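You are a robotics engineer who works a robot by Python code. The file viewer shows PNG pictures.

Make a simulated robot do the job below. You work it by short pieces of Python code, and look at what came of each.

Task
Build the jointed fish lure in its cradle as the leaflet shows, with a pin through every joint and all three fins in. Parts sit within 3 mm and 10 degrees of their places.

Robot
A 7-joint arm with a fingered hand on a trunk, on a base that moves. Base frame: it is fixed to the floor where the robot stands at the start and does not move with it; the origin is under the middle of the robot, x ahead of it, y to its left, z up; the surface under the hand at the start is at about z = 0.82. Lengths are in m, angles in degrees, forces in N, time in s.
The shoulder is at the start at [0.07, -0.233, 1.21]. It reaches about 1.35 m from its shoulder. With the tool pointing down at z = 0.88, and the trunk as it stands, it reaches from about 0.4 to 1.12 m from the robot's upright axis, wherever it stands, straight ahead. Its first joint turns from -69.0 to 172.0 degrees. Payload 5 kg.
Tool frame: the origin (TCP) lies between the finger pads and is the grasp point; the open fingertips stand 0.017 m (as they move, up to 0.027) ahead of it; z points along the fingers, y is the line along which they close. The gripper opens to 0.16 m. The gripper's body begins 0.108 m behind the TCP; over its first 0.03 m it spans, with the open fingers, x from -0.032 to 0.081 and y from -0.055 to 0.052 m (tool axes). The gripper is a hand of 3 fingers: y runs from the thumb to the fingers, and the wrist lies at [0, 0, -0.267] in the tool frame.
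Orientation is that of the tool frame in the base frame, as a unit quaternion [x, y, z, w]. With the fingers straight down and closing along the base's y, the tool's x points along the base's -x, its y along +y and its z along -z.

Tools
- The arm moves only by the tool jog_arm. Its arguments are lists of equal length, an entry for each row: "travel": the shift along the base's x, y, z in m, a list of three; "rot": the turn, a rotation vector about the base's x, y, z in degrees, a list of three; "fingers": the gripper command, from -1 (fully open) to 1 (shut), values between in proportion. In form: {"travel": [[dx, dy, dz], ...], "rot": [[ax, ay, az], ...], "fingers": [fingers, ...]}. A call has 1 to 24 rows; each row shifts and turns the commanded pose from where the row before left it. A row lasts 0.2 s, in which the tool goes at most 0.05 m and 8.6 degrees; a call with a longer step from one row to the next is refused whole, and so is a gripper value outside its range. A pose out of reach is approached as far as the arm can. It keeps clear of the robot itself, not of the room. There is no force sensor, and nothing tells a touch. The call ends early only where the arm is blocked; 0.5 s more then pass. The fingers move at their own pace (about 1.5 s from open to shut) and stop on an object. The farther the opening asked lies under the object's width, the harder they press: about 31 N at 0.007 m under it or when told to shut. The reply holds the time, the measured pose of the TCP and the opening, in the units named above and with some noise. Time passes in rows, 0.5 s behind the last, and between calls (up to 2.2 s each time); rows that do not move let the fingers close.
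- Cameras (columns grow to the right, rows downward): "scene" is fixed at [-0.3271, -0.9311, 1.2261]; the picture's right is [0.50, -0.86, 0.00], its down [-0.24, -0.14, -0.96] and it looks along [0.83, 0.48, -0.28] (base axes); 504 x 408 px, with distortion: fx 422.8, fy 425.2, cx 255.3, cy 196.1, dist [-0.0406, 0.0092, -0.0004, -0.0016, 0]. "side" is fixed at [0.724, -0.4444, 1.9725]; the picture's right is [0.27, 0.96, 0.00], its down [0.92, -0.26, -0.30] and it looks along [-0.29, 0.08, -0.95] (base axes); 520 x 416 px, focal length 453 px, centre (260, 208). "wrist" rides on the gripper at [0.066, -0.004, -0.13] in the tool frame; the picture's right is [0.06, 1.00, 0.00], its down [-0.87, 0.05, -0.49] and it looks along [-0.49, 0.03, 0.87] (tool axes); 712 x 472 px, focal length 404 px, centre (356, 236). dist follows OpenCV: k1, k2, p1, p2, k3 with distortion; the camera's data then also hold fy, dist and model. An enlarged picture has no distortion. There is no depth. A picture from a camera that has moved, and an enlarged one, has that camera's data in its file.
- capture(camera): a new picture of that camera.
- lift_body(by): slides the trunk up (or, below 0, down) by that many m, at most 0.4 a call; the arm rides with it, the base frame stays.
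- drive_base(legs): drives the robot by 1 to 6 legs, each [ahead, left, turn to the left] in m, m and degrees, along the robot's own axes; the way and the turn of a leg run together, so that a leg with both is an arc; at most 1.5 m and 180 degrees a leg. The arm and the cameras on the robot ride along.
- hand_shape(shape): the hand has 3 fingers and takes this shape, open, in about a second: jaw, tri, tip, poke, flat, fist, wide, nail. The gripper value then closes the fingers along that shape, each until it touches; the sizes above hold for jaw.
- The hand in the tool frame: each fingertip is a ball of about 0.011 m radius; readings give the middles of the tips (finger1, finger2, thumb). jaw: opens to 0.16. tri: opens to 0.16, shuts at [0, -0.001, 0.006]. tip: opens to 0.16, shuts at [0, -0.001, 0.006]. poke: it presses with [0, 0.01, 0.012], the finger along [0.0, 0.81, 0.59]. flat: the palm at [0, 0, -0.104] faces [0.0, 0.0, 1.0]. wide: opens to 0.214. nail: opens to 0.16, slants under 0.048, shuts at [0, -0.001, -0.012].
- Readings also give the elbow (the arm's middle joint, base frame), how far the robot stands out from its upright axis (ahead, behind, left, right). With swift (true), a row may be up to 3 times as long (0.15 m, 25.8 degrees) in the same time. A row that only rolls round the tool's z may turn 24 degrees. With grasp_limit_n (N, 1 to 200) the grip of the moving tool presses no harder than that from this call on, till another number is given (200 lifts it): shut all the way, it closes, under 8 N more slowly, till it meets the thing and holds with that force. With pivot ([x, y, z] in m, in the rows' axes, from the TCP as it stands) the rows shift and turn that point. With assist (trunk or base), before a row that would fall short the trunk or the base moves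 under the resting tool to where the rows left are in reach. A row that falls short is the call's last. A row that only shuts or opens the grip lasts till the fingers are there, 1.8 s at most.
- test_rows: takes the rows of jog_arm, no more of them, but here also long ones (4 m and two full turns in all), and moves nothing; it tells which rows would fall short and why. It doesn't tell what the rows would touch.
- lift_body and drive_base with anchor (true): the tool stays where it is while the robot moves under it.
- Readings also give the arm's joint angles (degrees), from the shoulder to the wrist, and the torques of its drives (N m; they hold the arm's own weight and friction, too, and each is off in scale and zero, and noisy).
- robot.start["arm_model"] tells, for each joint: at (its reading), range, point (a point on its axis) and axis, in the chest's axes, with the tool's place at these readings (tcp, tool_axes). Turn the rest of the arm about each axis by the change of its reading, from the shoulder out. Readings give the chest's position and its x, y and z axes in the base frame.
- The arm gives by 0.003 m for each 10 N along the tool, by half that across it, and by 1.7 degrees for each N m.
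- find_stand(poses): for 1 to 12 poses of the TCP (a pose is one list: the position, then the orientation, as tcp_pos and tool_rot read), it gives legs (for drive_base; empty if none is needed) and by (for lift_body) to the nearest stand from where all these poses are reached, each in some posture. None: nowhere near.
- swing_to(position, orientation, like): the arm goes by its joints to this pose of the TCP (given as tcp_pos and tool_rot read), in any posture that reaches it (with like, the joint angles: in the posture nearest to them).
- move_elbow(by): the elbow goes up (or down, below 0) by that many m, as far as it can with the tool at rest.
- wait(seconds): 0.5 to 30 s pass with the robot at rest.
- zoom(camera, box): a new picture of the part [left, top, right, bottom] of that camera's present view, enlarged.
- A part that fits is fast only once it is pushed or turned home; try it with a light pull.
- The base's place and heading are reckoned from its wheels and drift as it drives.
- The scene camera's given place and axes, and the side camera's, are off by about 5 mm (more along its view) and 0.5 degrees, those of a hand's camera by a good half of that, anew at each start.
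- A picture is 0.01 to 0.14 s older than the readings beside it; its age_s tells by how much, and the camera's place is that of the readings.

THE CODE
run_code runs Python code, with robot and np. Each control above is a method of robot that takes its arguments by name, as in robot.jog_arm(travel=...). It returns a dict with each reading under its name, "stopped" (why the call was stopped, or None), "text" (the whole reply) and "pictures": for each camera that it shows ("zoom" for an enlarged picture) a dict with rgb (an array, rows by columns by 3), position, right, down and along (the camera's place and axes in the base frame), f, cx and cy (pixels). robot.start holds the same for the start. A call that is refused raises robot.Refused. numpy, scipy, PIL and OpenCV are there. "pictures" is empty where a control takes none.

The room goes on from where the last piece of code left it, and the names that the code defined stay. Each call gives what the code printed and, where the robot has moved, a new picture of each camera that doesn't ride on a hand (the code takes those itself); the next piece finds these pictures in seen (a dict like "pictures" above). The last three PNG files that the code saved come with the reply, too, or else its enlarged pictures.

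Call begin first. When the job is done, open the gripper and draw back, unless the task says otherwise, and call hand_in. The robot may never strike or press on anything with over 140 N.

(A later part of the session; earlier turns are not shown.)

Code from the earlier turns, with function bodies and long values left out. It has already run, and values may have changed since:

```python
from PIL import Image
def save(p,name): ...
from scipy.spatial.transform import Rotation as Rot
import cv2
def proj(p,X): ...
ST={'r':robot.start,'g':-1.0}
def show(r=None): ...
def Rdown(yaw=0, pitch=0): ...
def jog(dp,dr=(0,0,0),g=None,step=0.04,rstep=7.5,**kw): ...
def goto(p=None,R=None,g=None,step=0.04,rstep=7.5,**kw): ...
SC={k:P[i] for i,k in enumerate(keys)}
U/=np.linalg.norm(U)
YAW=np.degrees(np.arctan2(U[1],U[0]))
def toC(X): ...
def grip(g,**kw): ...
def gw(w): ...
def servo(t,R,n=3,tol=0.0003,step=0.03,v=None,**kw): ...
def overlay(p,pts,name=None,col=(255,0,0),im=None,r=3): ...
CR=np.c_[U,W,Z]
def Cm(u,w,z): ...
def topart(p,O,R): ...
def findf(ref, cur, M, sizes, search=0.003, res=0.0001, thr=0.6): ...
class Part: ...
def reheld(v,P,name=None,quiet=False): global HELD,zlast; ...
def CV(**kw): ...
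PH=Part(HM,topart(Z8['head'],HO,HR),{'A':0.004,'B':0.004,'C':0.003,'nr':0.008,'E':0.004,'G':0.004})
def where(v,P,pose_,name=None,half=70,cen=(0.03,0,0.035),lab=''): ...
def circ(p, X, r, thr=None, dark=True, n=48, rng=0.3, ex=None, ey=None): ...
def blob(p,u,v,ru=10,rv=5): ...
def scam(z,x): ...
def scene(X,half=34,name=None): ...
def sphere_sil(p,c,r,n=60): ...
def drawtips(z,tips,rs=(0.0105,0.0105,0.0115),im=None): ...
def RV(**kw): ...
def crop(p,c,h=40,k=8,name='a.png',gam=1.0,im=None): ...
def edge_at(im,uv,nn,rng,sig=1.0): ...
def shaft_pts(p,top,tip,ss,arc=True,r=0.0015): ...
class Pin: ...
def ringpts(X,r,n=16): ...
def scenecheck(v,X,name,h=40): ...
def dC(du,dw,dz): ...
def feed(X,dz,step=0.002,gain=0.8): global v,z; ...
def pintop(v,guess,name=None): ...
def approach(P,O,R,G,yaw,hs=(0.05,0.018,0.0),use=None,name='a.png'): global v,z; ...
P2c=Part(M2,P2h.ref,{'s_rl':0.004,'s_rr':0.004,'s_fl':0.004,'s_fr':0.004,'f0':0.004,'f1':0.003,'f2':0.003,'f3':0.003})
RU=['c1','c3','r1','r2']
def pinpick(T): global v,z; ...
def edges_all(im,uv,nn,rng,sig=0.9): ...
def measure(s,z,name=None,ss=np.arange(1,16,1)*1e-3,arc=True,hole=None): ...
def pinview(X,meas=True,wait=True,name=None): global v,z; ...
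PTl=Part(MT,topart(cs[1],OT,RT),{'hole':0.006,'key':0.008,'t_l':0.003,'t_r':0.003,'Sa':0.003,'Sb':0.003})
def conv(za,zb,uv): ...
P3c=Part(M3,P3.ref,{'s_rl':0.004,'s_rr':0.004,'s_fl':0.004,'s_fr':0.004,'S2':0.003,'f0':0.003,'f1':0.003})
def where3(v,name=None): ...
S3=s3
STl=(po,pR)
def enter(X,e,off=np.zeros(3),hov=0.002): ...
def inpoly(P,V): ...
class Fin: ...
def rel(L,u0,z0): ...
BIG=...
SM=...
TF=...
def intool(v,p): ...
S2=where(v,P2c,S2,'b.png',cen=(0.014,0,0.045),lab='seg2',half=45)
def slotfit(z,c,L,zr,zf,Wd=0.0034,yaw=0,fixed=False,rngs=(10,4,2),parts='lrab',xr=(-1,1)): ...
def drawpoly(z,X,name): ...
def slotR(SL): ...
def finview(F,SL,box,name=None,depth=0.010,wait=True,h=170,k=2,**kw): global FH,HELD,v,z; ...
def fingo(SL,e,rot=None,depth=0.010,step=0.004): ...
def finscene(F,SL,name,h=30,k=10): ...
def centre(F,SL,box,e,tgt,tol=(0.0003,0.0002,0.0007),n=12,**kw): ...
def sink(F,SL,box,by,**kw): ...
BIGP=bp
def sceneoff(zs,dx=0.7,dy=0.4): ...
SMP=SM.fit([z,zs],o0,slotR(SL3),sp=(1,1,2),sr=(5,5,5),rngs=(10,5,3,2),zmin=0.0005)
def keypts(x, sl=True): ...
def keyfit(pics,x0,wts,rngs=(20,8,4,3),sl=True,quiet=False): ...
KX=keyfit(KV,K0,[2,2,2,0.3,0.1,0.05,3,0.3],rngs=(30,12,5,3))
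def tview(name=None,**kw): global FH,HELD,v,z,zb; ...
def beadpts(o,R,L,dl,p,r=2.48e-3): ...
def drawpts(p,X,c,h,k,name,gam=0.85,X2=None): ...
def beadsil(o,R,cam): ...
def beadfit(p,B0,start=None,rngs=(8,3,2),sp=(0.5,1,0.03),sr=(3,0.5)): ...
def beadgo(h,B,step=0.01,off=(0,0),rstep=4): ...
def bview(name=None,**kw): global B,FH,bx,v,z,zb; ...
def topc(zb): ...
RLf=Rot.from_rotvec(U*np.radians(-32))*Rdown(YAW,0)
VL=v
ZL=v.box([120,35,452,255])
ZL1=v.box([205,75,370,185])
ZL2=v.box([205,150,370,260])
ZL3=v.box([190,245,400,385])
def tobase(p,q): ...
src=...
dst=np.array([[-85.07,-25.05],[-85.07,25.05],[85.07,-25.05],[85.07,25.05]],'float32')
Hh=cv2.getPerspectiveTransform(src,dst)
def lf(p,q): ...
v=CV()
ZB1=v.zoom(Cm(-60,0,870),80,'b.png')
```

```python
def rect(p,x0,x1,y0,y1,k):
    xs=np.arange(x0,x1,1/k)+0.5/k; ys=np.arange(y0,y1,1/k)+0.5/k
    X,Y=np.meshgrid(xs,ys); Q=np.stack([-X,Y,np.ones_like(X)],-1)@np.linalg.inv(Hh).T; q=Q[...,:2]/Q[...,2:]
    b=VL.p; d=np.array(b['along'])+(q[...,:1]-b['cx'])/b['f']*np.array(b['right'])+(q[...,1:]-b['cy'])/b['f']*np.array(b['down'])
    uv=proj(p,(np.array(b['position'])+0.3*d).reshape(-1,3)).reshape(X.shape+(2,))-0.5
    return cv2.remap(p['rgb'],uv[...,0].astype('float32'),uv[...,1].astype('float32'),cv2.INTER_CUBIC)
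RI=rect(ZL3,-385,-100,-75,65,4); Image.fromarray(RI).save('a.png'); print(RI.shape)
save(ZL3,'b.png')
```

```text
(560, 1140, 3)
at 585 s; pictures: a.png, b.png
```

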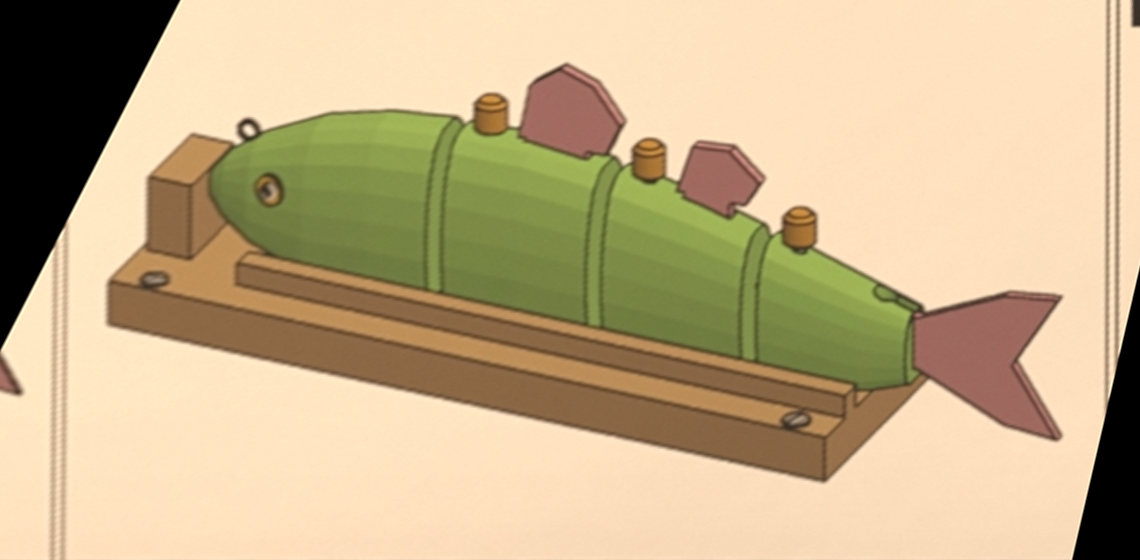

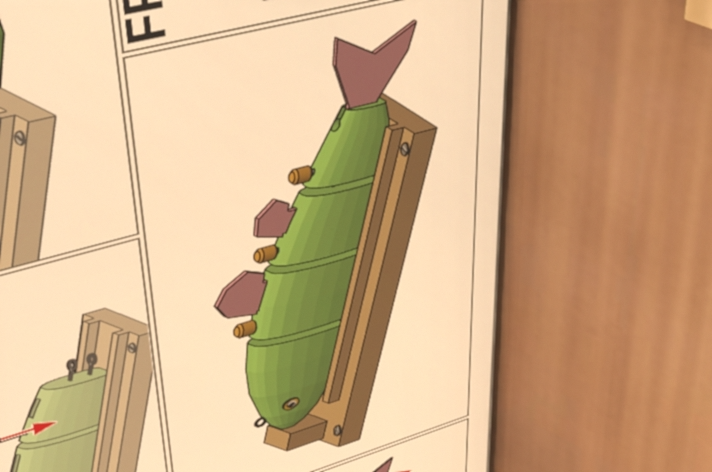

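```python
goto(Cm(-110,0,935),Rdown(YAW,0))
v=CV(); print((toC(v.t)*1e3).round(1),[k for k,_ in v.obs],v.sd.round(2)); VC=v
zk=v.zoom(Cm(-99,-1,856),16)
KX2=keyfit([zk],KX,[3,3,0.01,0.1,0.01,0.01,3,0.1],rngs=(40,12,5,3))
zt=v.zoom(Cm(-120,-1,856),45)
zs=sceneoff(scene(Cm(-118,0,848),16))
TFP=TF.fit([zt,zs],Cm(-97.2,-1.6,854),CR,sp=(1,1.5,1),sr=(3,3,3),rngs=(14,5,2.5,2))
print('tail fin',(toC(TFP[0])*1e3).round(2),Rot.from_matrix(CR.T@TFP[1]).as_rotvec(degrees=True).round(1),[(toC(TFP[0]+TFP[1]@[a,0,b])*1e3).round(1) for a,b in TF.V[[3,4,5]]])
TF.draw(zt,*TFP,'a.png',c=(356,236),h=236,k=2); TF.draw(zs,*TFP,'b.png',h=150,k=3)
# pins in the scene picture against the drawing's places
zp=sceneoff(scene(Cm(-33,0,878),18))
PN=[(8,0,886.2),(-34,0,883.5),(-74,0,873.9)]
ring=np.array([Cm(u_+2.7*np.cos(a),w_+2.7*np.sin(a),z_) for u_,w_,z_ in PN for a in np.linspace(0,6.28,16)]+[Cm(-46.6,0,886.3),Cm(-11.6,0,899.4)])
drawpts(zp,ring,(252,204),200,2,'c.png')
```

```text
[-111.    -0.1  934.5] ['c1', 'c3', 'c2', 'c4', 'k1'] [0.09 0.04 0.12 0.03 0.04 0.01]
key [-96.45  -1.72 857.22   2.87   0.29   0.07   0.76   1.68] [54] 0.19
fin fit [ 0.59  0.05  0.3   0.04 -1.34 -1.14] sd [0.07 0.03 0.07 0.12 0.13 0.06] [115, 195] med 0.3
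tail fin [-96.61  -1.55 854.3 ] [ 0.  -1.3 -1.1] [array([-143.3,   -0.6,  863. ]), array([-129.9,   -0.9,  844.1]), array([-140.4,   -0.6,  826.1])]
at 586 s; pictures: scene, side, a.png, b.png, c.png
```

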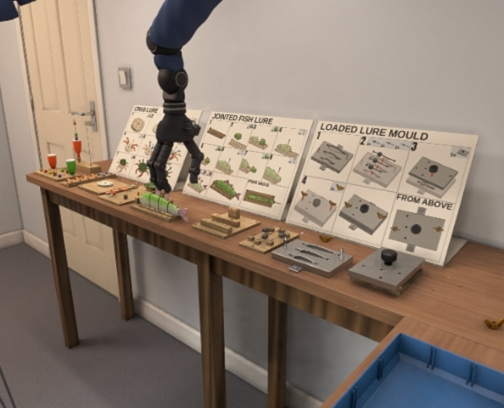

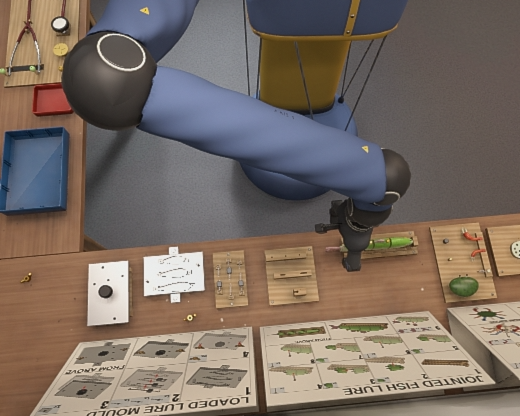

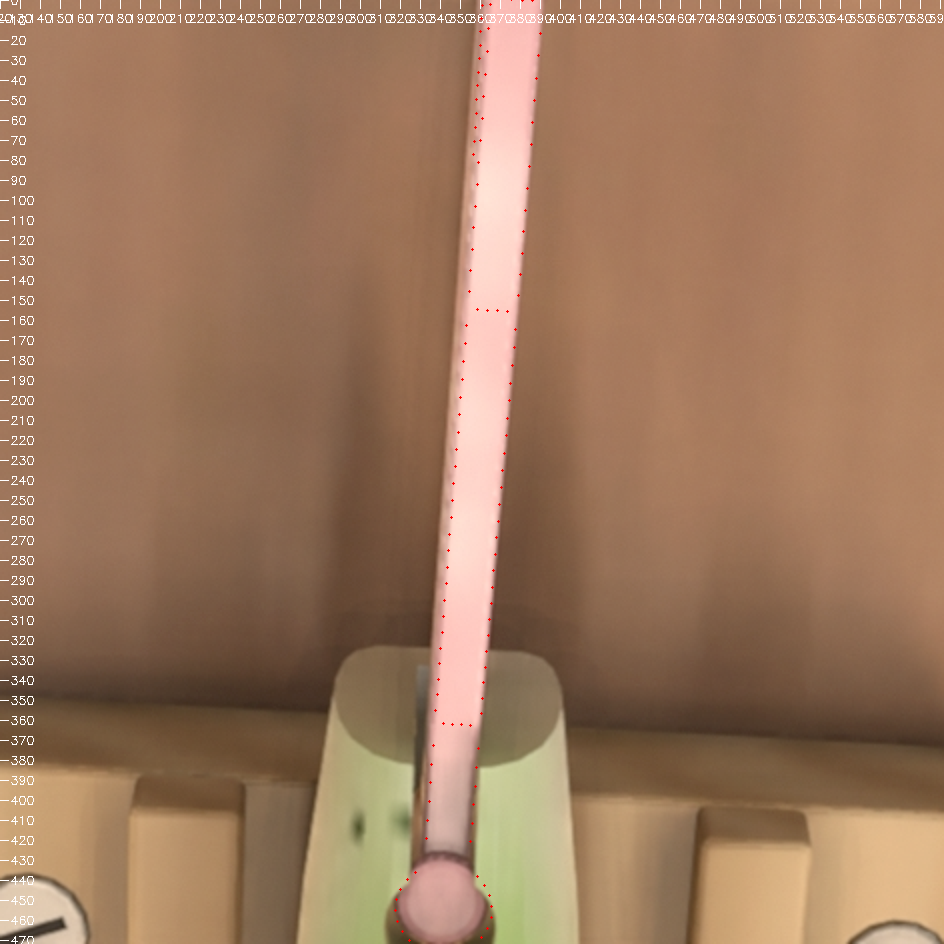

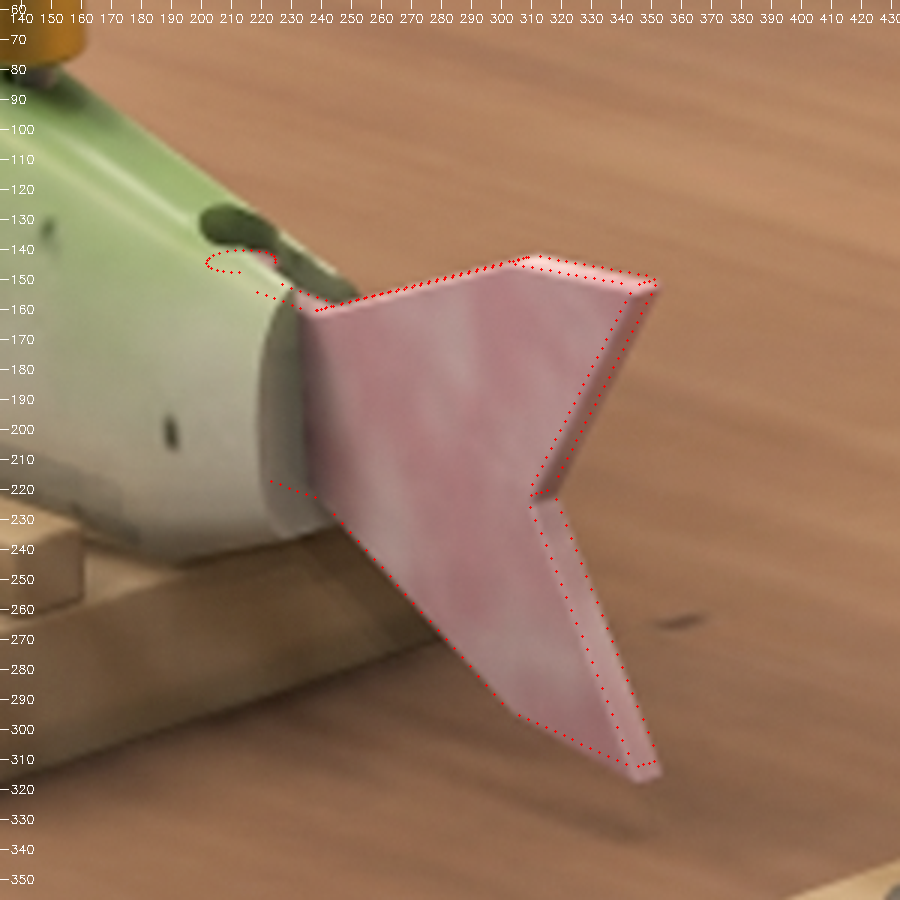

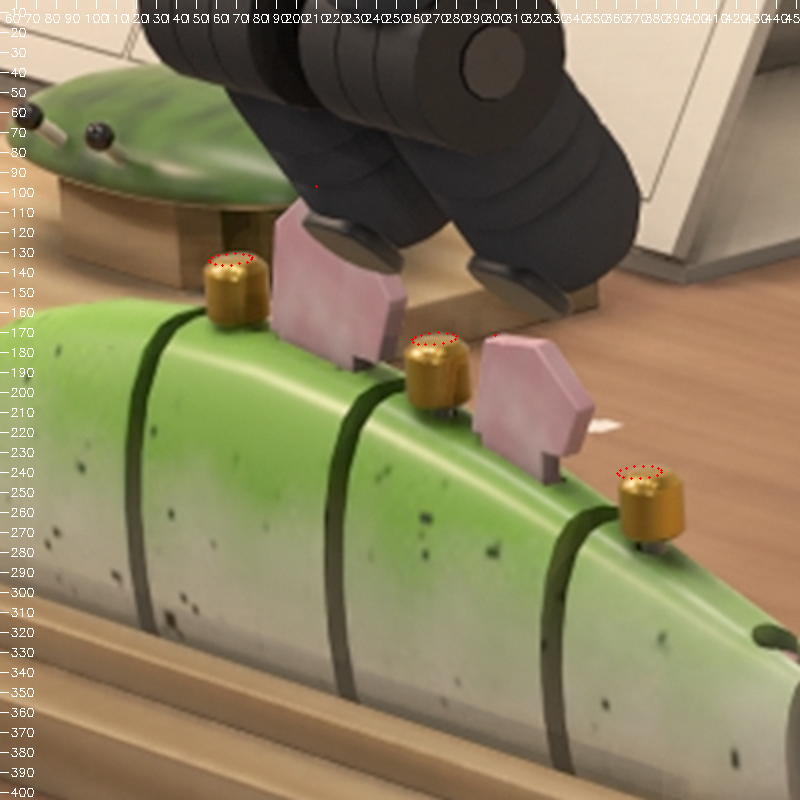

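```python
def survey():
    global v
    out={}
    goto(Cm(-110,0,935),Rdown(YAW,0)); v=CV()
    out['tail']=where(v,PTl,STl,half=60,cen=(0.018,0,0.028),lab='tail',name='a.png')
    out['s3']=where(v,P3c,S3,half=60,cen=(0.018,0,0.035),lab='seg3',name='b.png')
    goto(Cm(-30,0,935),Rdown(YAW,0)); v=CV()
    out['s3']=where(v,P3c,S3,half=60,cen=(0.018,0,0.035),lab='seg3')
    out['s2']=where(v,P2c,S2,half=60,cen=(0.018,0,0.04),lab='seg2')
    out['h']=where(v,PH,(Cm(19.2,-0.9,831.9),CR),half=70,lab='head',name='c.png')
    return out
SV=survey()
```

```text
tail 4 uwz [-104.32   -1.96  831.5 ] rot [ 0.01 -0.02  1.19]
seg3 2 uwz [-62.13  -0.88 831.5 ] rot [-0.   0.   0.7]
seg3 3 uwz [-62.6   -0.95 831.5 ] rot [-0.01  0.05  1.13]
seg2 1 uwz [-22.3   1.2 831.5] rot [-0.    0.01  0.01]
head 3 uwz [ 18.98  -0.94 831.5 ] rot [ 0.   -0.   -0.01]
at 590 s; pictures: scene, side, a.png, b.png, c.png
```

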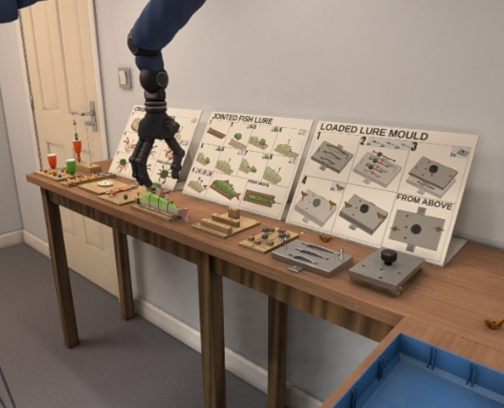

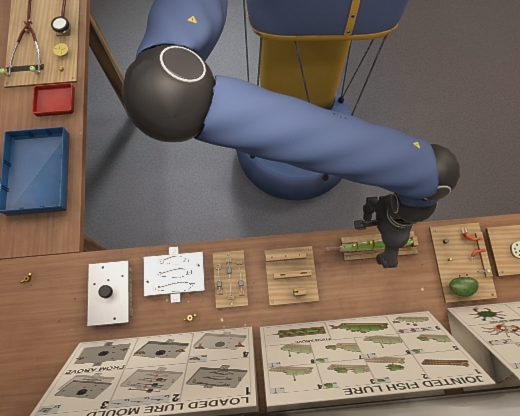

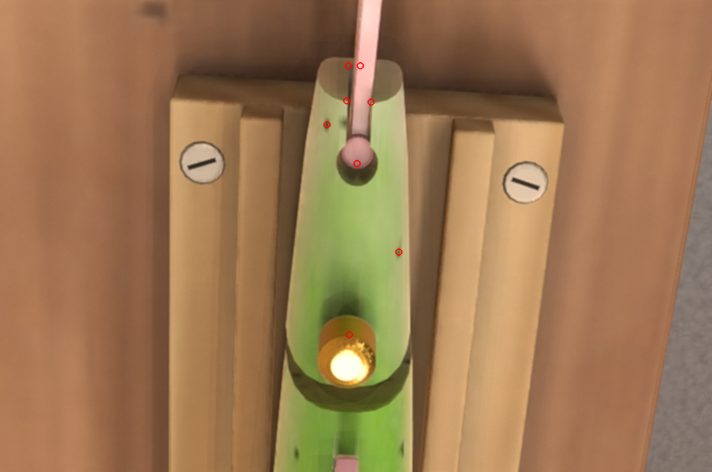

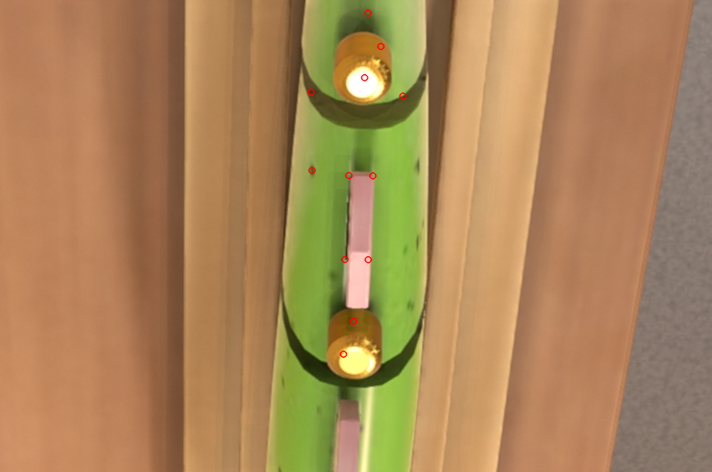

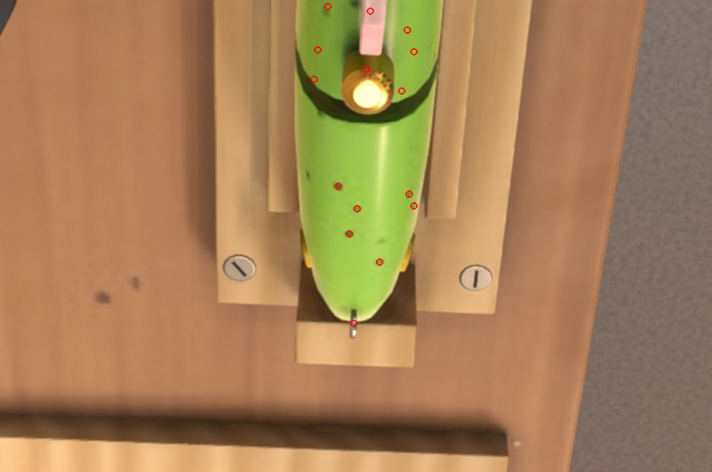

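```python
zf=v.zoom(Cm(-28,0,885),50)
jog([0,0,0.04],step=0.02)
zs=sceneoff(scene(Cm(-33,0,878),18))
for F,P0,n in[(BIG,BIGP,'big'),(SM,SMP,'small')]:
    P=F.fit([zf,zs],*P0,sp=(1,1,1),sr=(3,3,3),rngs=(8,4,2.5,2),zmin=0.0005)
    print(n,(toC(P[0])*1e3).round(2),Rot.from_matrix(CR.T@P[1]).as_rotvec(degrees=True).round(1),[tuple((toC(P[0]+P[1]@[a,0,b])*1e3).round(1).tolist()) for a,b in F.V if b>=0])
drawpts(zs,ring,(252,204),200,2,'a.png')
PT=np.array([Cm(u_+4.1*np.cos(a),w_+4.1*np.sin(a),z_-1.5) for u_,w_,z_ in PN for a in np.linspace(0,6.28,24)])
overlay(zf,PT,'b.png',r=1); overlay(ZB1,PT,'c.png',r=1)
```

```text
fin fit [ 0.1  -0.18  0.16 -0.26 -0.12 -0.36] sd [0.11 0.1  0.07 0.3  0.44 0.19] [49, 109] med 0.25
big [ -9.77  -0.67 878.46] [ 0.4 -0.6 -1.4] [(-1.8, -0.9, 878.5), (-0.0, -0.9, 878.6), (-3.0, -0.9, 893.4), (-10.9, -0.8, 899.1), (-19.9, -0.5, 896.1), (-26.8, -0.3, 887.2), (-22.7, -0.3, 878.3), (-17.7, -0.5, 878.4)]
fin fit [ 0.13 -0.19 -0.03 -0.73  0.35 -0.34] sd [0.14 0.18 0.06 0.78 0.56 0.34] [17, 82] med 0.21
small [-49.19  -0.83 873.08] [-1.1 -0.7  0.6] [(-43.2, -0.8, 873.2), (-41.3, -0.8, 873.2), (-45.4, -0.5, 885.9), (-55.4, -0.6, 886.6), (-63.2, -0.8, 880.0), (-59.2, -0.9, 873.0), (-55.2, -0.9, 873.0)]
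at 592 s; pictures: scene, side, a.png, b.png, c.png
```

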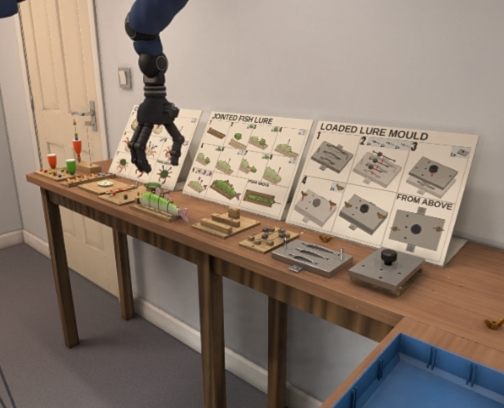

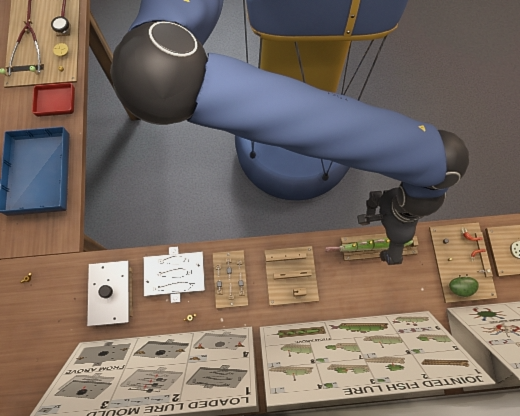

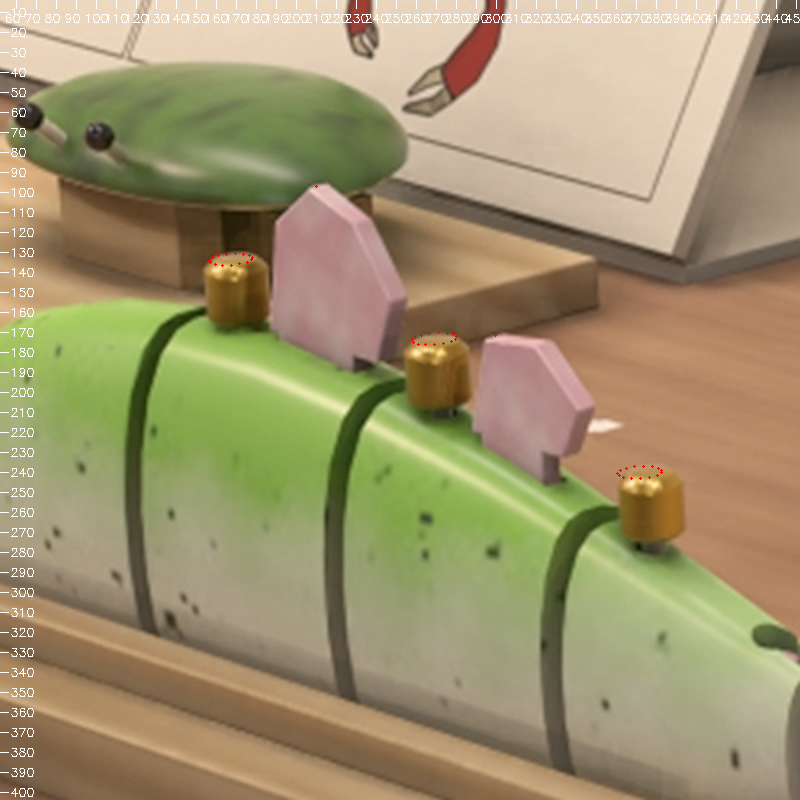

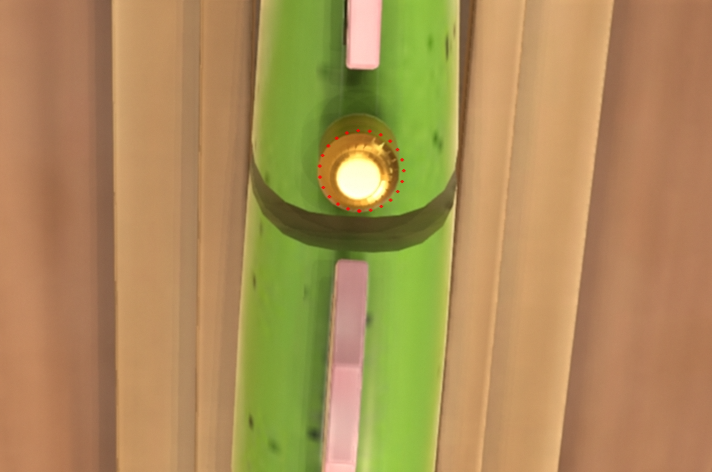

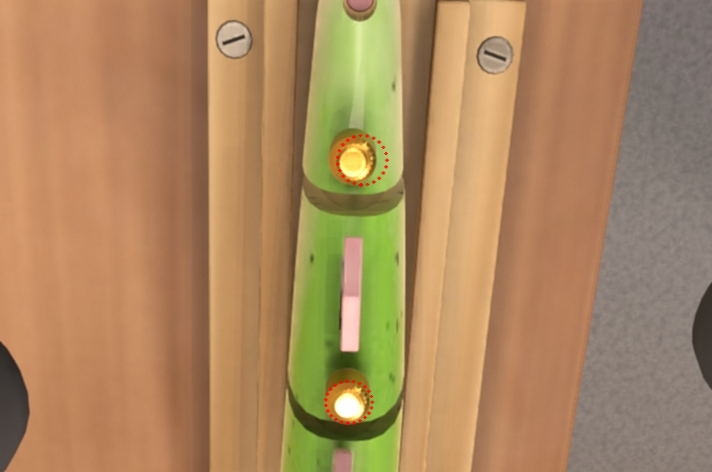

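```python
grip(gw(0.05))
R0=Rdown(YAW,0)
goto(Cm(-88,10,925),R0)
v=servo(Cm(-88,10.5,885),R0,n=2,tol=0.0006,step=0.015,use=RU)
v=servo(Cm(-88,11,860.5),R0,n=2,tol=0.0006,step=0.008,v=v,use=RU)
def tailstate(name=None):
    global v,KX2
    v=RV(); zk=v.zoom(Cm(-99,-1,856),16)
    KX2=keyfit([zk],KX2,[3,3,0.01,0.1,0.01,0.01,3,0.1],rngs=(30,12,5,3),quiet=True)
    th=toC(v.world(np.array(ST['r']['fingertips'][2])))*1e3
    print('key',KX2[[0,1,6]].round(2),'thumb',th.round(1),'tcp',(toC(v.t)*1e3).round(2))
    if name: v.zoom(Cm(-90,-4,856),45,name)
tailstate('a.png'); zs=scene(Cm(-90,0,850),25,'b.png')
```

```text
err uwz [-0.34 -1.58 -0.3 ] rot [-0.08 -0.23 -0.2 ] ['c1', 'c3']
err uwz [0.14 0.45 0.37] rot [0.44 0.07 0.32] ['c1', 'c3']
err uwz [ 0.52  0.48 -0.15] rot [-0.55  0.17 -0.21] ['c1']
err uwz [ 0.02 -0.48 -0.49] rot [ 0.27  0.   -0.27] ['c1']
key [-96.55  -1.69   0.65] thumb [-88.9 -26.  855. ] tcp [-88.18  10.53 859.99]
at 600 s; pictures: scene, side, a.png, b.png
```

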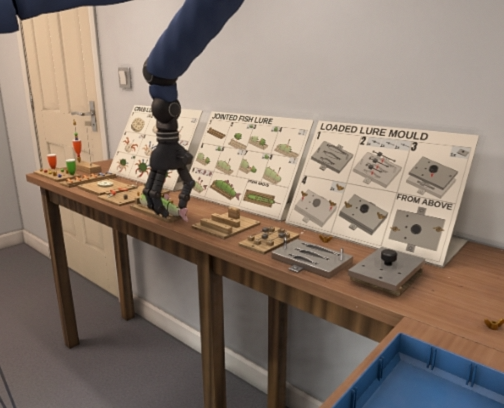

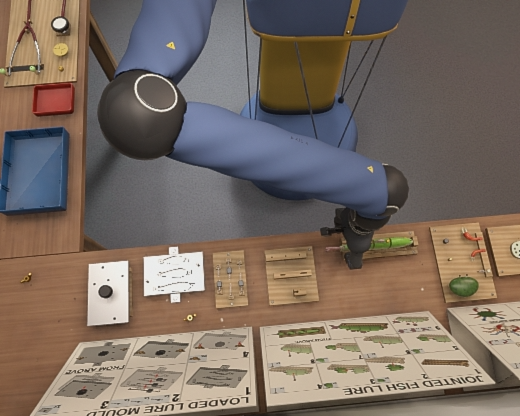

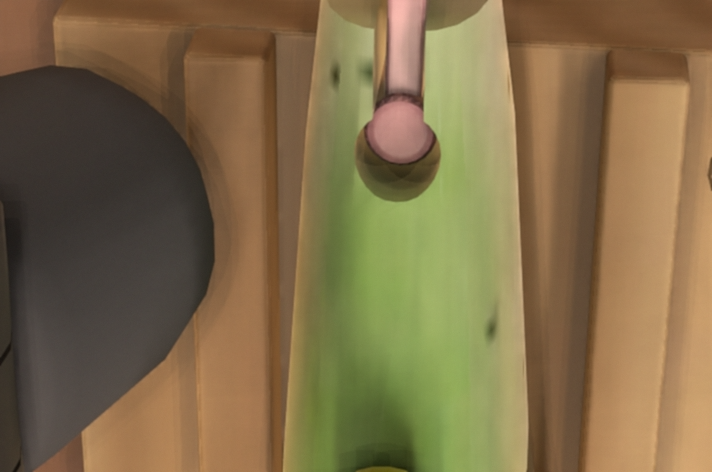

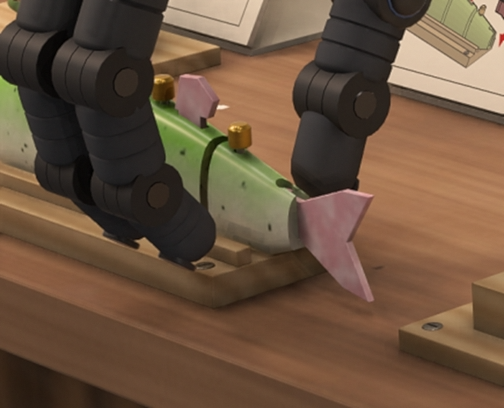

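```python
jog(dC(0,0.0045,0.0003),step=0.002); tailstate()
for i in range(7):
    if KX2[1]>-0.35: break
    jog(dC(0,0.0006,0),step=0.001); tailstate()
v.zoom(Cm(-90,-4,856),45,'a.png'); zs=scene(Cm(-90,0,850),25,'b.png')
```

```text
key [-96.54  -1.73   0.78] thumb [-88.3 -21.1 855.5] tcp [-87.57  15.41 860.46]
key [-96.5   -1.71   0.8 ] thumb [-89.1 -20.6 855.4] tcp [-88.42  15.92 860.34]
key [-96.48  -1.72   0.81] thumb [-88.7 -20.2 856.4] tcp [-87.94  16.33 861.31]
key [-96.48  -1.28   0.68] thumb [-88.7 -19.  856.2] tcp [-87.98  17.5  861.1 ]
key [-96.49  -1.27   0.68] thumb [-88.7 -19.  856.2] tcp [-87.98  17.5  861.11]
key [-96.7   -0.75   0.38] thumb [-89.5 -18.5 855.9] tcp [-88.8   17.99 860.84]
key [-96.64  -0.47   0.55] thumb [-89.  -18.2 856.8] tcp [-88.31  18.33 861.8 ]
key [-94.2    1.33  -0.84] thumb [-89.1 -17.  856.6] tcp [-88.4   19.53 861.56]
at 608 s; pictures: scene, side, a.png, b.png
```

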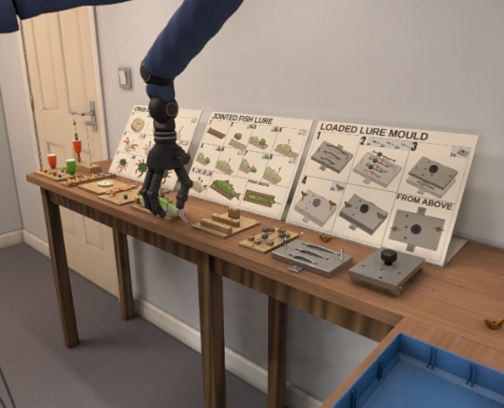

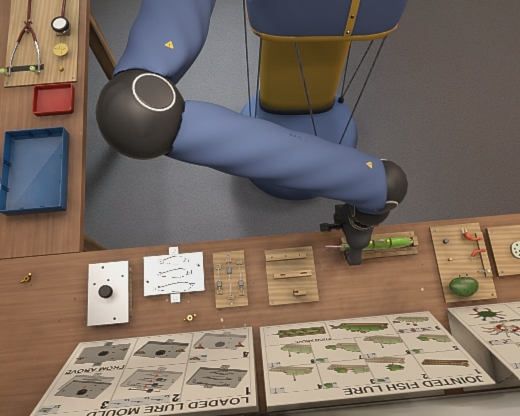

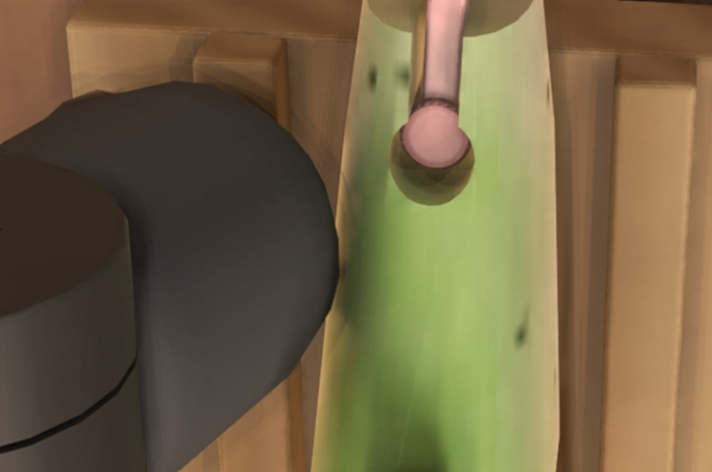

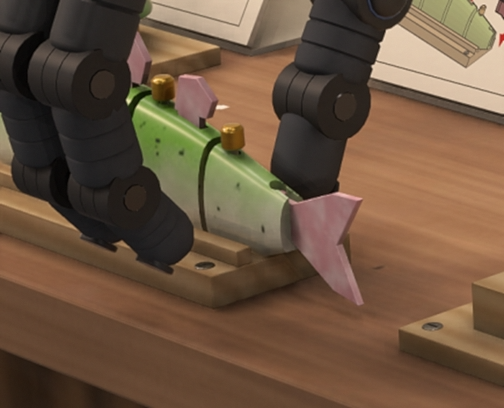

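```python
jog(dC(0,-0.006,0.001),step=0.002)
jog([0,0,0.07],step=0.015)
goto(Cm(-110,0,935),R0,g=gw(0.08))
v=CV(); print((toC(v.t)*1e3).round(1),[k for k,_ in v.obs])
zk=v.zoom(Cm(-99,-1,856),16)
KX2=KX.copy();KX2[1]=0.0
KX2=keyfit([zk],KX2,[1,3,0.01,0.1,0.01,0.01,3,0.1],rngs=(25,12,5,3))
overlay(zk,keypts(KX2)[0],'a.png',r=1)
where(v,PTl,(Cm(-104.5,0,831.9),CR),half=60,cen=(0.018,0,0.028),lab='tail')
where(v,P3c,S3,half=60,cen=(0.018,0,0.035),lab='seg3')
zt=v.zoom(Cm(-120,-1,856),45)
zs=sceneoff(scene(Cm(-118,0,848),16))
TFP=TF.fit([zt,zs],Cm(-96.7,KX2[1],854.3),CR@Rot.from_rotvec([0,-1.3,-2],degrees=True).as_matrix(),sp=(1,1.5,1),sr=(3,3,3),rngs=(25,10,4,2.5,2))
print('tail fin',(toC(TFP[0])*1e3).round(2),Rot.from_matrix(CR.T@TFP[1]).as_rotvec(degrees=True).round(1),[(toC(TFP[0]+TFP[1]@[a,0,b])*1e3).round(1) for a,b in TF.V[[3,4,5]]])
TF.draw(zs,*TFP,'b.png',h=150,k=3)
zz=v.zoom(Cm(-75,0,865),110); overlay(zz,np.r_[PT,[Cm(u_,0,864) for u_ in(-143,-138,-133)]],'c.png',r=1)
```

```text
[-108.8    0.5  933. ] ['c1', 'c3', 'c2', 'c4', 'k1']
key [-96.47   0.92 857.22   2.87   0.29   0.07   3.19   2.32] [46] 0.28
tail 4 uwz [-104.32    1.07  831.51] rot [ 0.   -0.05 -1.67]
seg3 2 uwz [-62.27  -0.32 831.5 ] rot [-0.    0.01 -0.07]
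fin fit [ 0.18  0.18 -0.05 -0.12  0.03 -1.64] sd [0.07 0.03 0.07 0.12 0.13 0.05] [121, 192] med 0.3
tail fin [-96.52   1.09 854.26] [-0.1 -1.3 -3.6] [array([-143.1,    4.1,  863. ]), array([-129.7,    3.2,  844.1]), array([-140.3,    3.9,  826.1])]
at 612 s; pictures: scene, side, a.png, b.png, c.png
```

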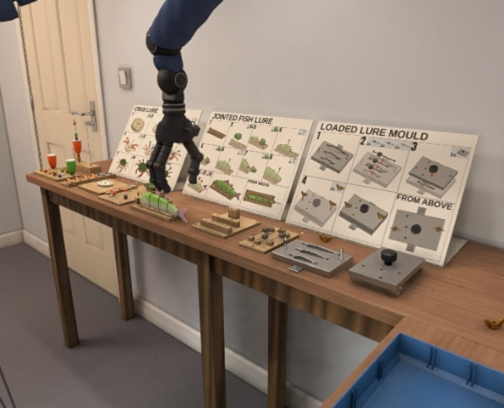

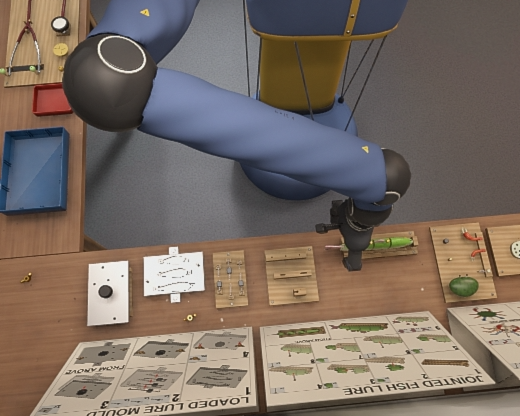

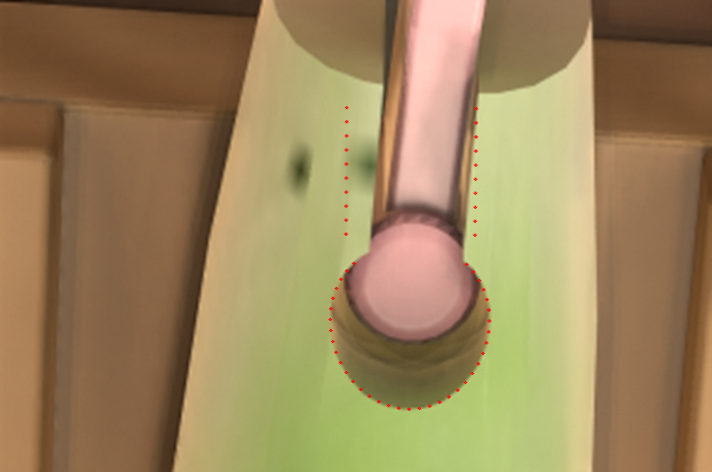

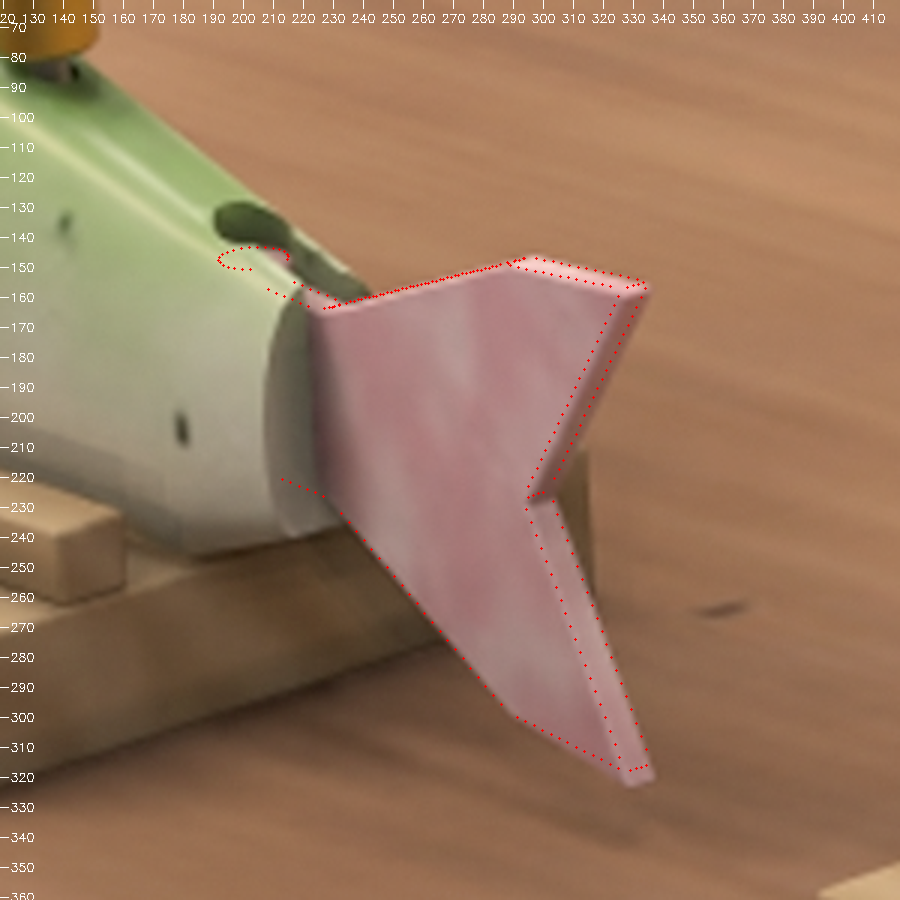

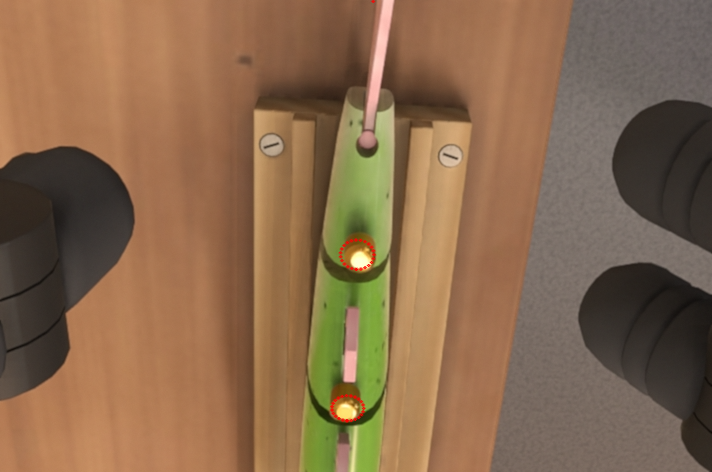

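```python
goto(Cm(-142,-15.5,925),R0,g=gw(0.05))
v=servo(Cm(-142,-15.5,885),R0,n=2,tol=0.0008,step=0.015,use=RU)
v=servo(Cm(-142,-15.5,853.5),R0,n=2,tol=0.0008,step=0.008,v=v,use=RU)
def finstate(name=None):
    global v,TFP
    v=RV(); zt=v.zoom(Cm(-122,1,853),42)
    TFP=TF.fit([zt],*TFP,sp=(0.1,1.5,0.1),sr=(1,0.2,3),rngs=(14,6,2.5,2),quiet=True)
    ws=[(toC(TFP[0]+TFP[1]@[a,0,b])*1e3)[1].round(2) for a,b in[(0,0),(-0.030,-0.007),(-0.0465,0.0097),(-0.0445,-0.027)]]
    print('w bead/mid/upper/lower',ws,Rot.from_matrix(CR.T@TFP[1]).as_rotvec(degrees=True).round(1),TF.n,'finger',(toC(v.world(np.array(ST['r']['fingertips'][1])))*1e3).round(1),[k for k,_ in v.obs])
    if name: TF.draw(zt,*TFP,name,c=(356,236),h=236,k=2)
    return ws
ws=finstate('a.png'); zs=scene(Cm(-120,0,850),25,'b.png'); save(v.p,'c.png')
```

```text
err uwz [-0.54 -0.47  0.1 ] rot [ 0.11 -0.04 -0.29] ['c3', 'r1']
err uwz [0.47 0.27 0.88] rot [-0.18  0.08  0.07] ['c3', 'r1']
err uwz [ 0.48  0.06 -0.32] rot [-0.23  0.13  0.09] ['c1', 'c3', 'r1']
err uwz [-0.35  0.34  0.14] rot [ 0.13 -0.34  0.08] ['c1', 'c3', 'r1']
w bead/mid/upper/lower [np.float64(1.24), np.float64(2.69), np.float64(4.1), np.float64(2.9)] [-1.7 -1.7 -3.2] [103] finger [-126.8   21.1  847.9] ['c1', 'c3', 'r1']
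at 620 s; pictures: scene, side, a.png, b.png, c.png
```

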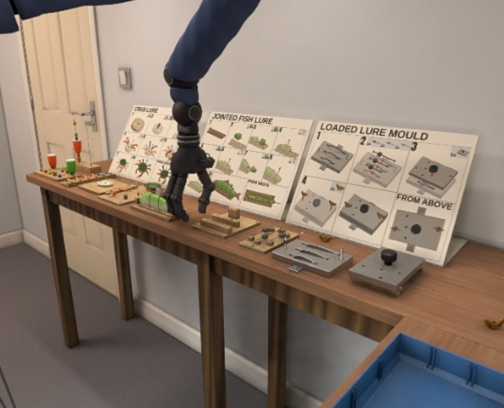

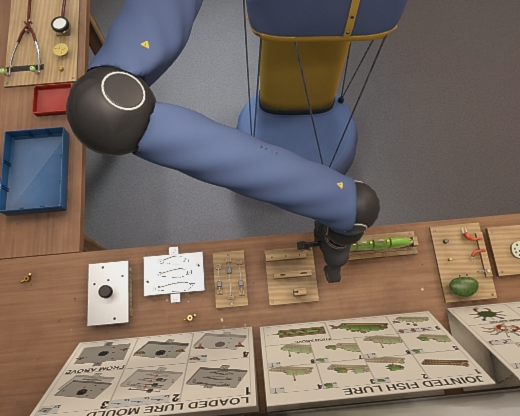

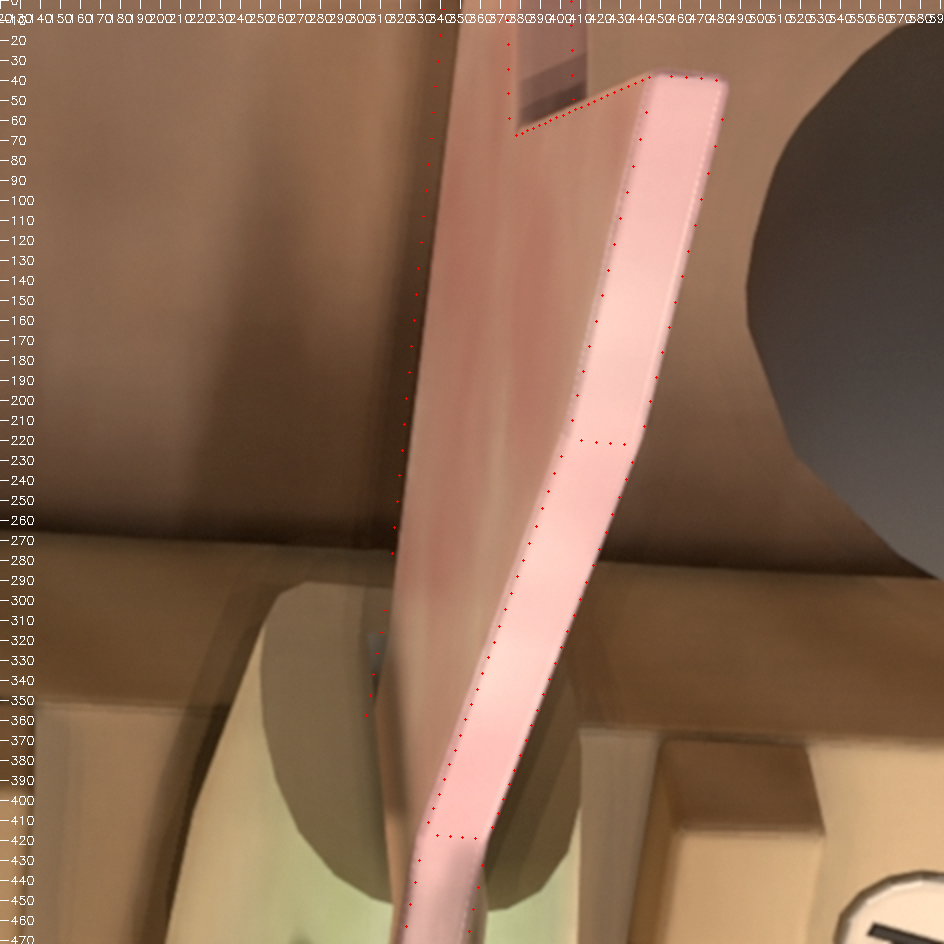

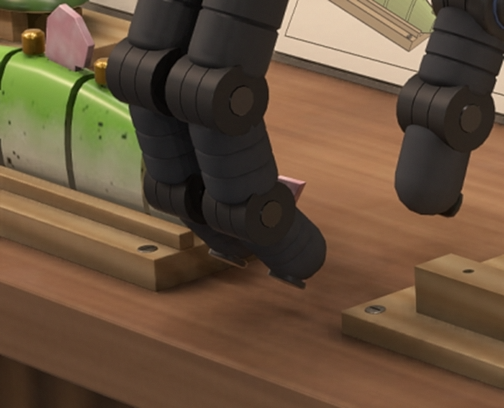

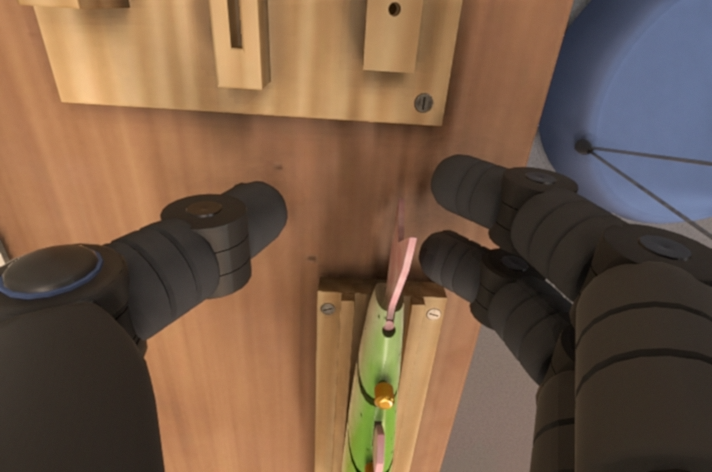

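```python
def finstate(name=None):
    global v,TFP
    v=RV(); zt=v.zoom(Cm(-122,1,853),42)
    yw=Rot.from_matrix(CR.T@TFP[1]).as_rotvec(degrees=True)[2]
    P0=(Cm(-96.5,toC(TFP[0])[1]*1e3,854.26),CR@Rot.from_rotvec([0,-1.4,yw],degrees=True).as_matrix())
    TFP=TF.fit([zt],*P0,sp=(0.2,1.5,0.1),sr=(0.15,0.2,3),rngs=(22,8,3,2),quiet=True)
    ws=np.array([(toC(TFP[0]+TFP[1]@[a,0,b])*1e3)[1] for a,b in[(0,0),(-0.030,-0.007),(-0.0465,0.0097),(-0.0445,-0.027)]]).round(2)
    fw=(toC(v.world(np.array(ST['r']['fingertips'][1])))*1e3)
    print('w bead/mid/upper/lower',ws,Rot.from_matrix(CR.T@TFP[1]).as_rotvec(degrees=True).round(1),TF.n,'finger',fw.round(1),[k for k,_ in v.obs])
    if name: TF.draw(zt,*TFP,name,c=(356,236),h=236,k=2)
    return ws,fw
jog(dC(0,-0.006,0),step=0.002); ws,fw=finstate()
for i in range(3):
    if ws[1]<1.0 or fw[1]<12.8: break
    jog(dC(0,-0.0006,0),step=0.001); ws,fw=finstate('a.png')
zs=scene(Cm(-120,0,850),25,'b.png')
```

```text
w bead/mid/upper/lower [1.04 1.91 2.43 2.29] [-0.1 -1.7 -1.7] [104] finger [-126.9   14.2  848.3] ['c1', 'c3', 'r1']
w bead/mid/upper/lower [1.08 1.94 2.45 2.33] [-0.1 -1.6 -1.7] [102] finger [-126.9   14.2  848.3] ['c1', 'c3', 'r1']
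w bead/mid/upper/lower [1.08 1.94 2.45 2.33] [-0.1 -1.6 -1.7] [103] finger [-126.9   14.2  848.3] ['c1', 'c3', 'r1']
w bead/mid/upper/lower [0.99 0.49 0.25 0.23] [-0.1 -1.6  0.9] [102] finger [-127.3   12.9  848.8] ['c1', 'c3', 'r1']
at 625 s; pictures: scene, side, a.png, b.png
```

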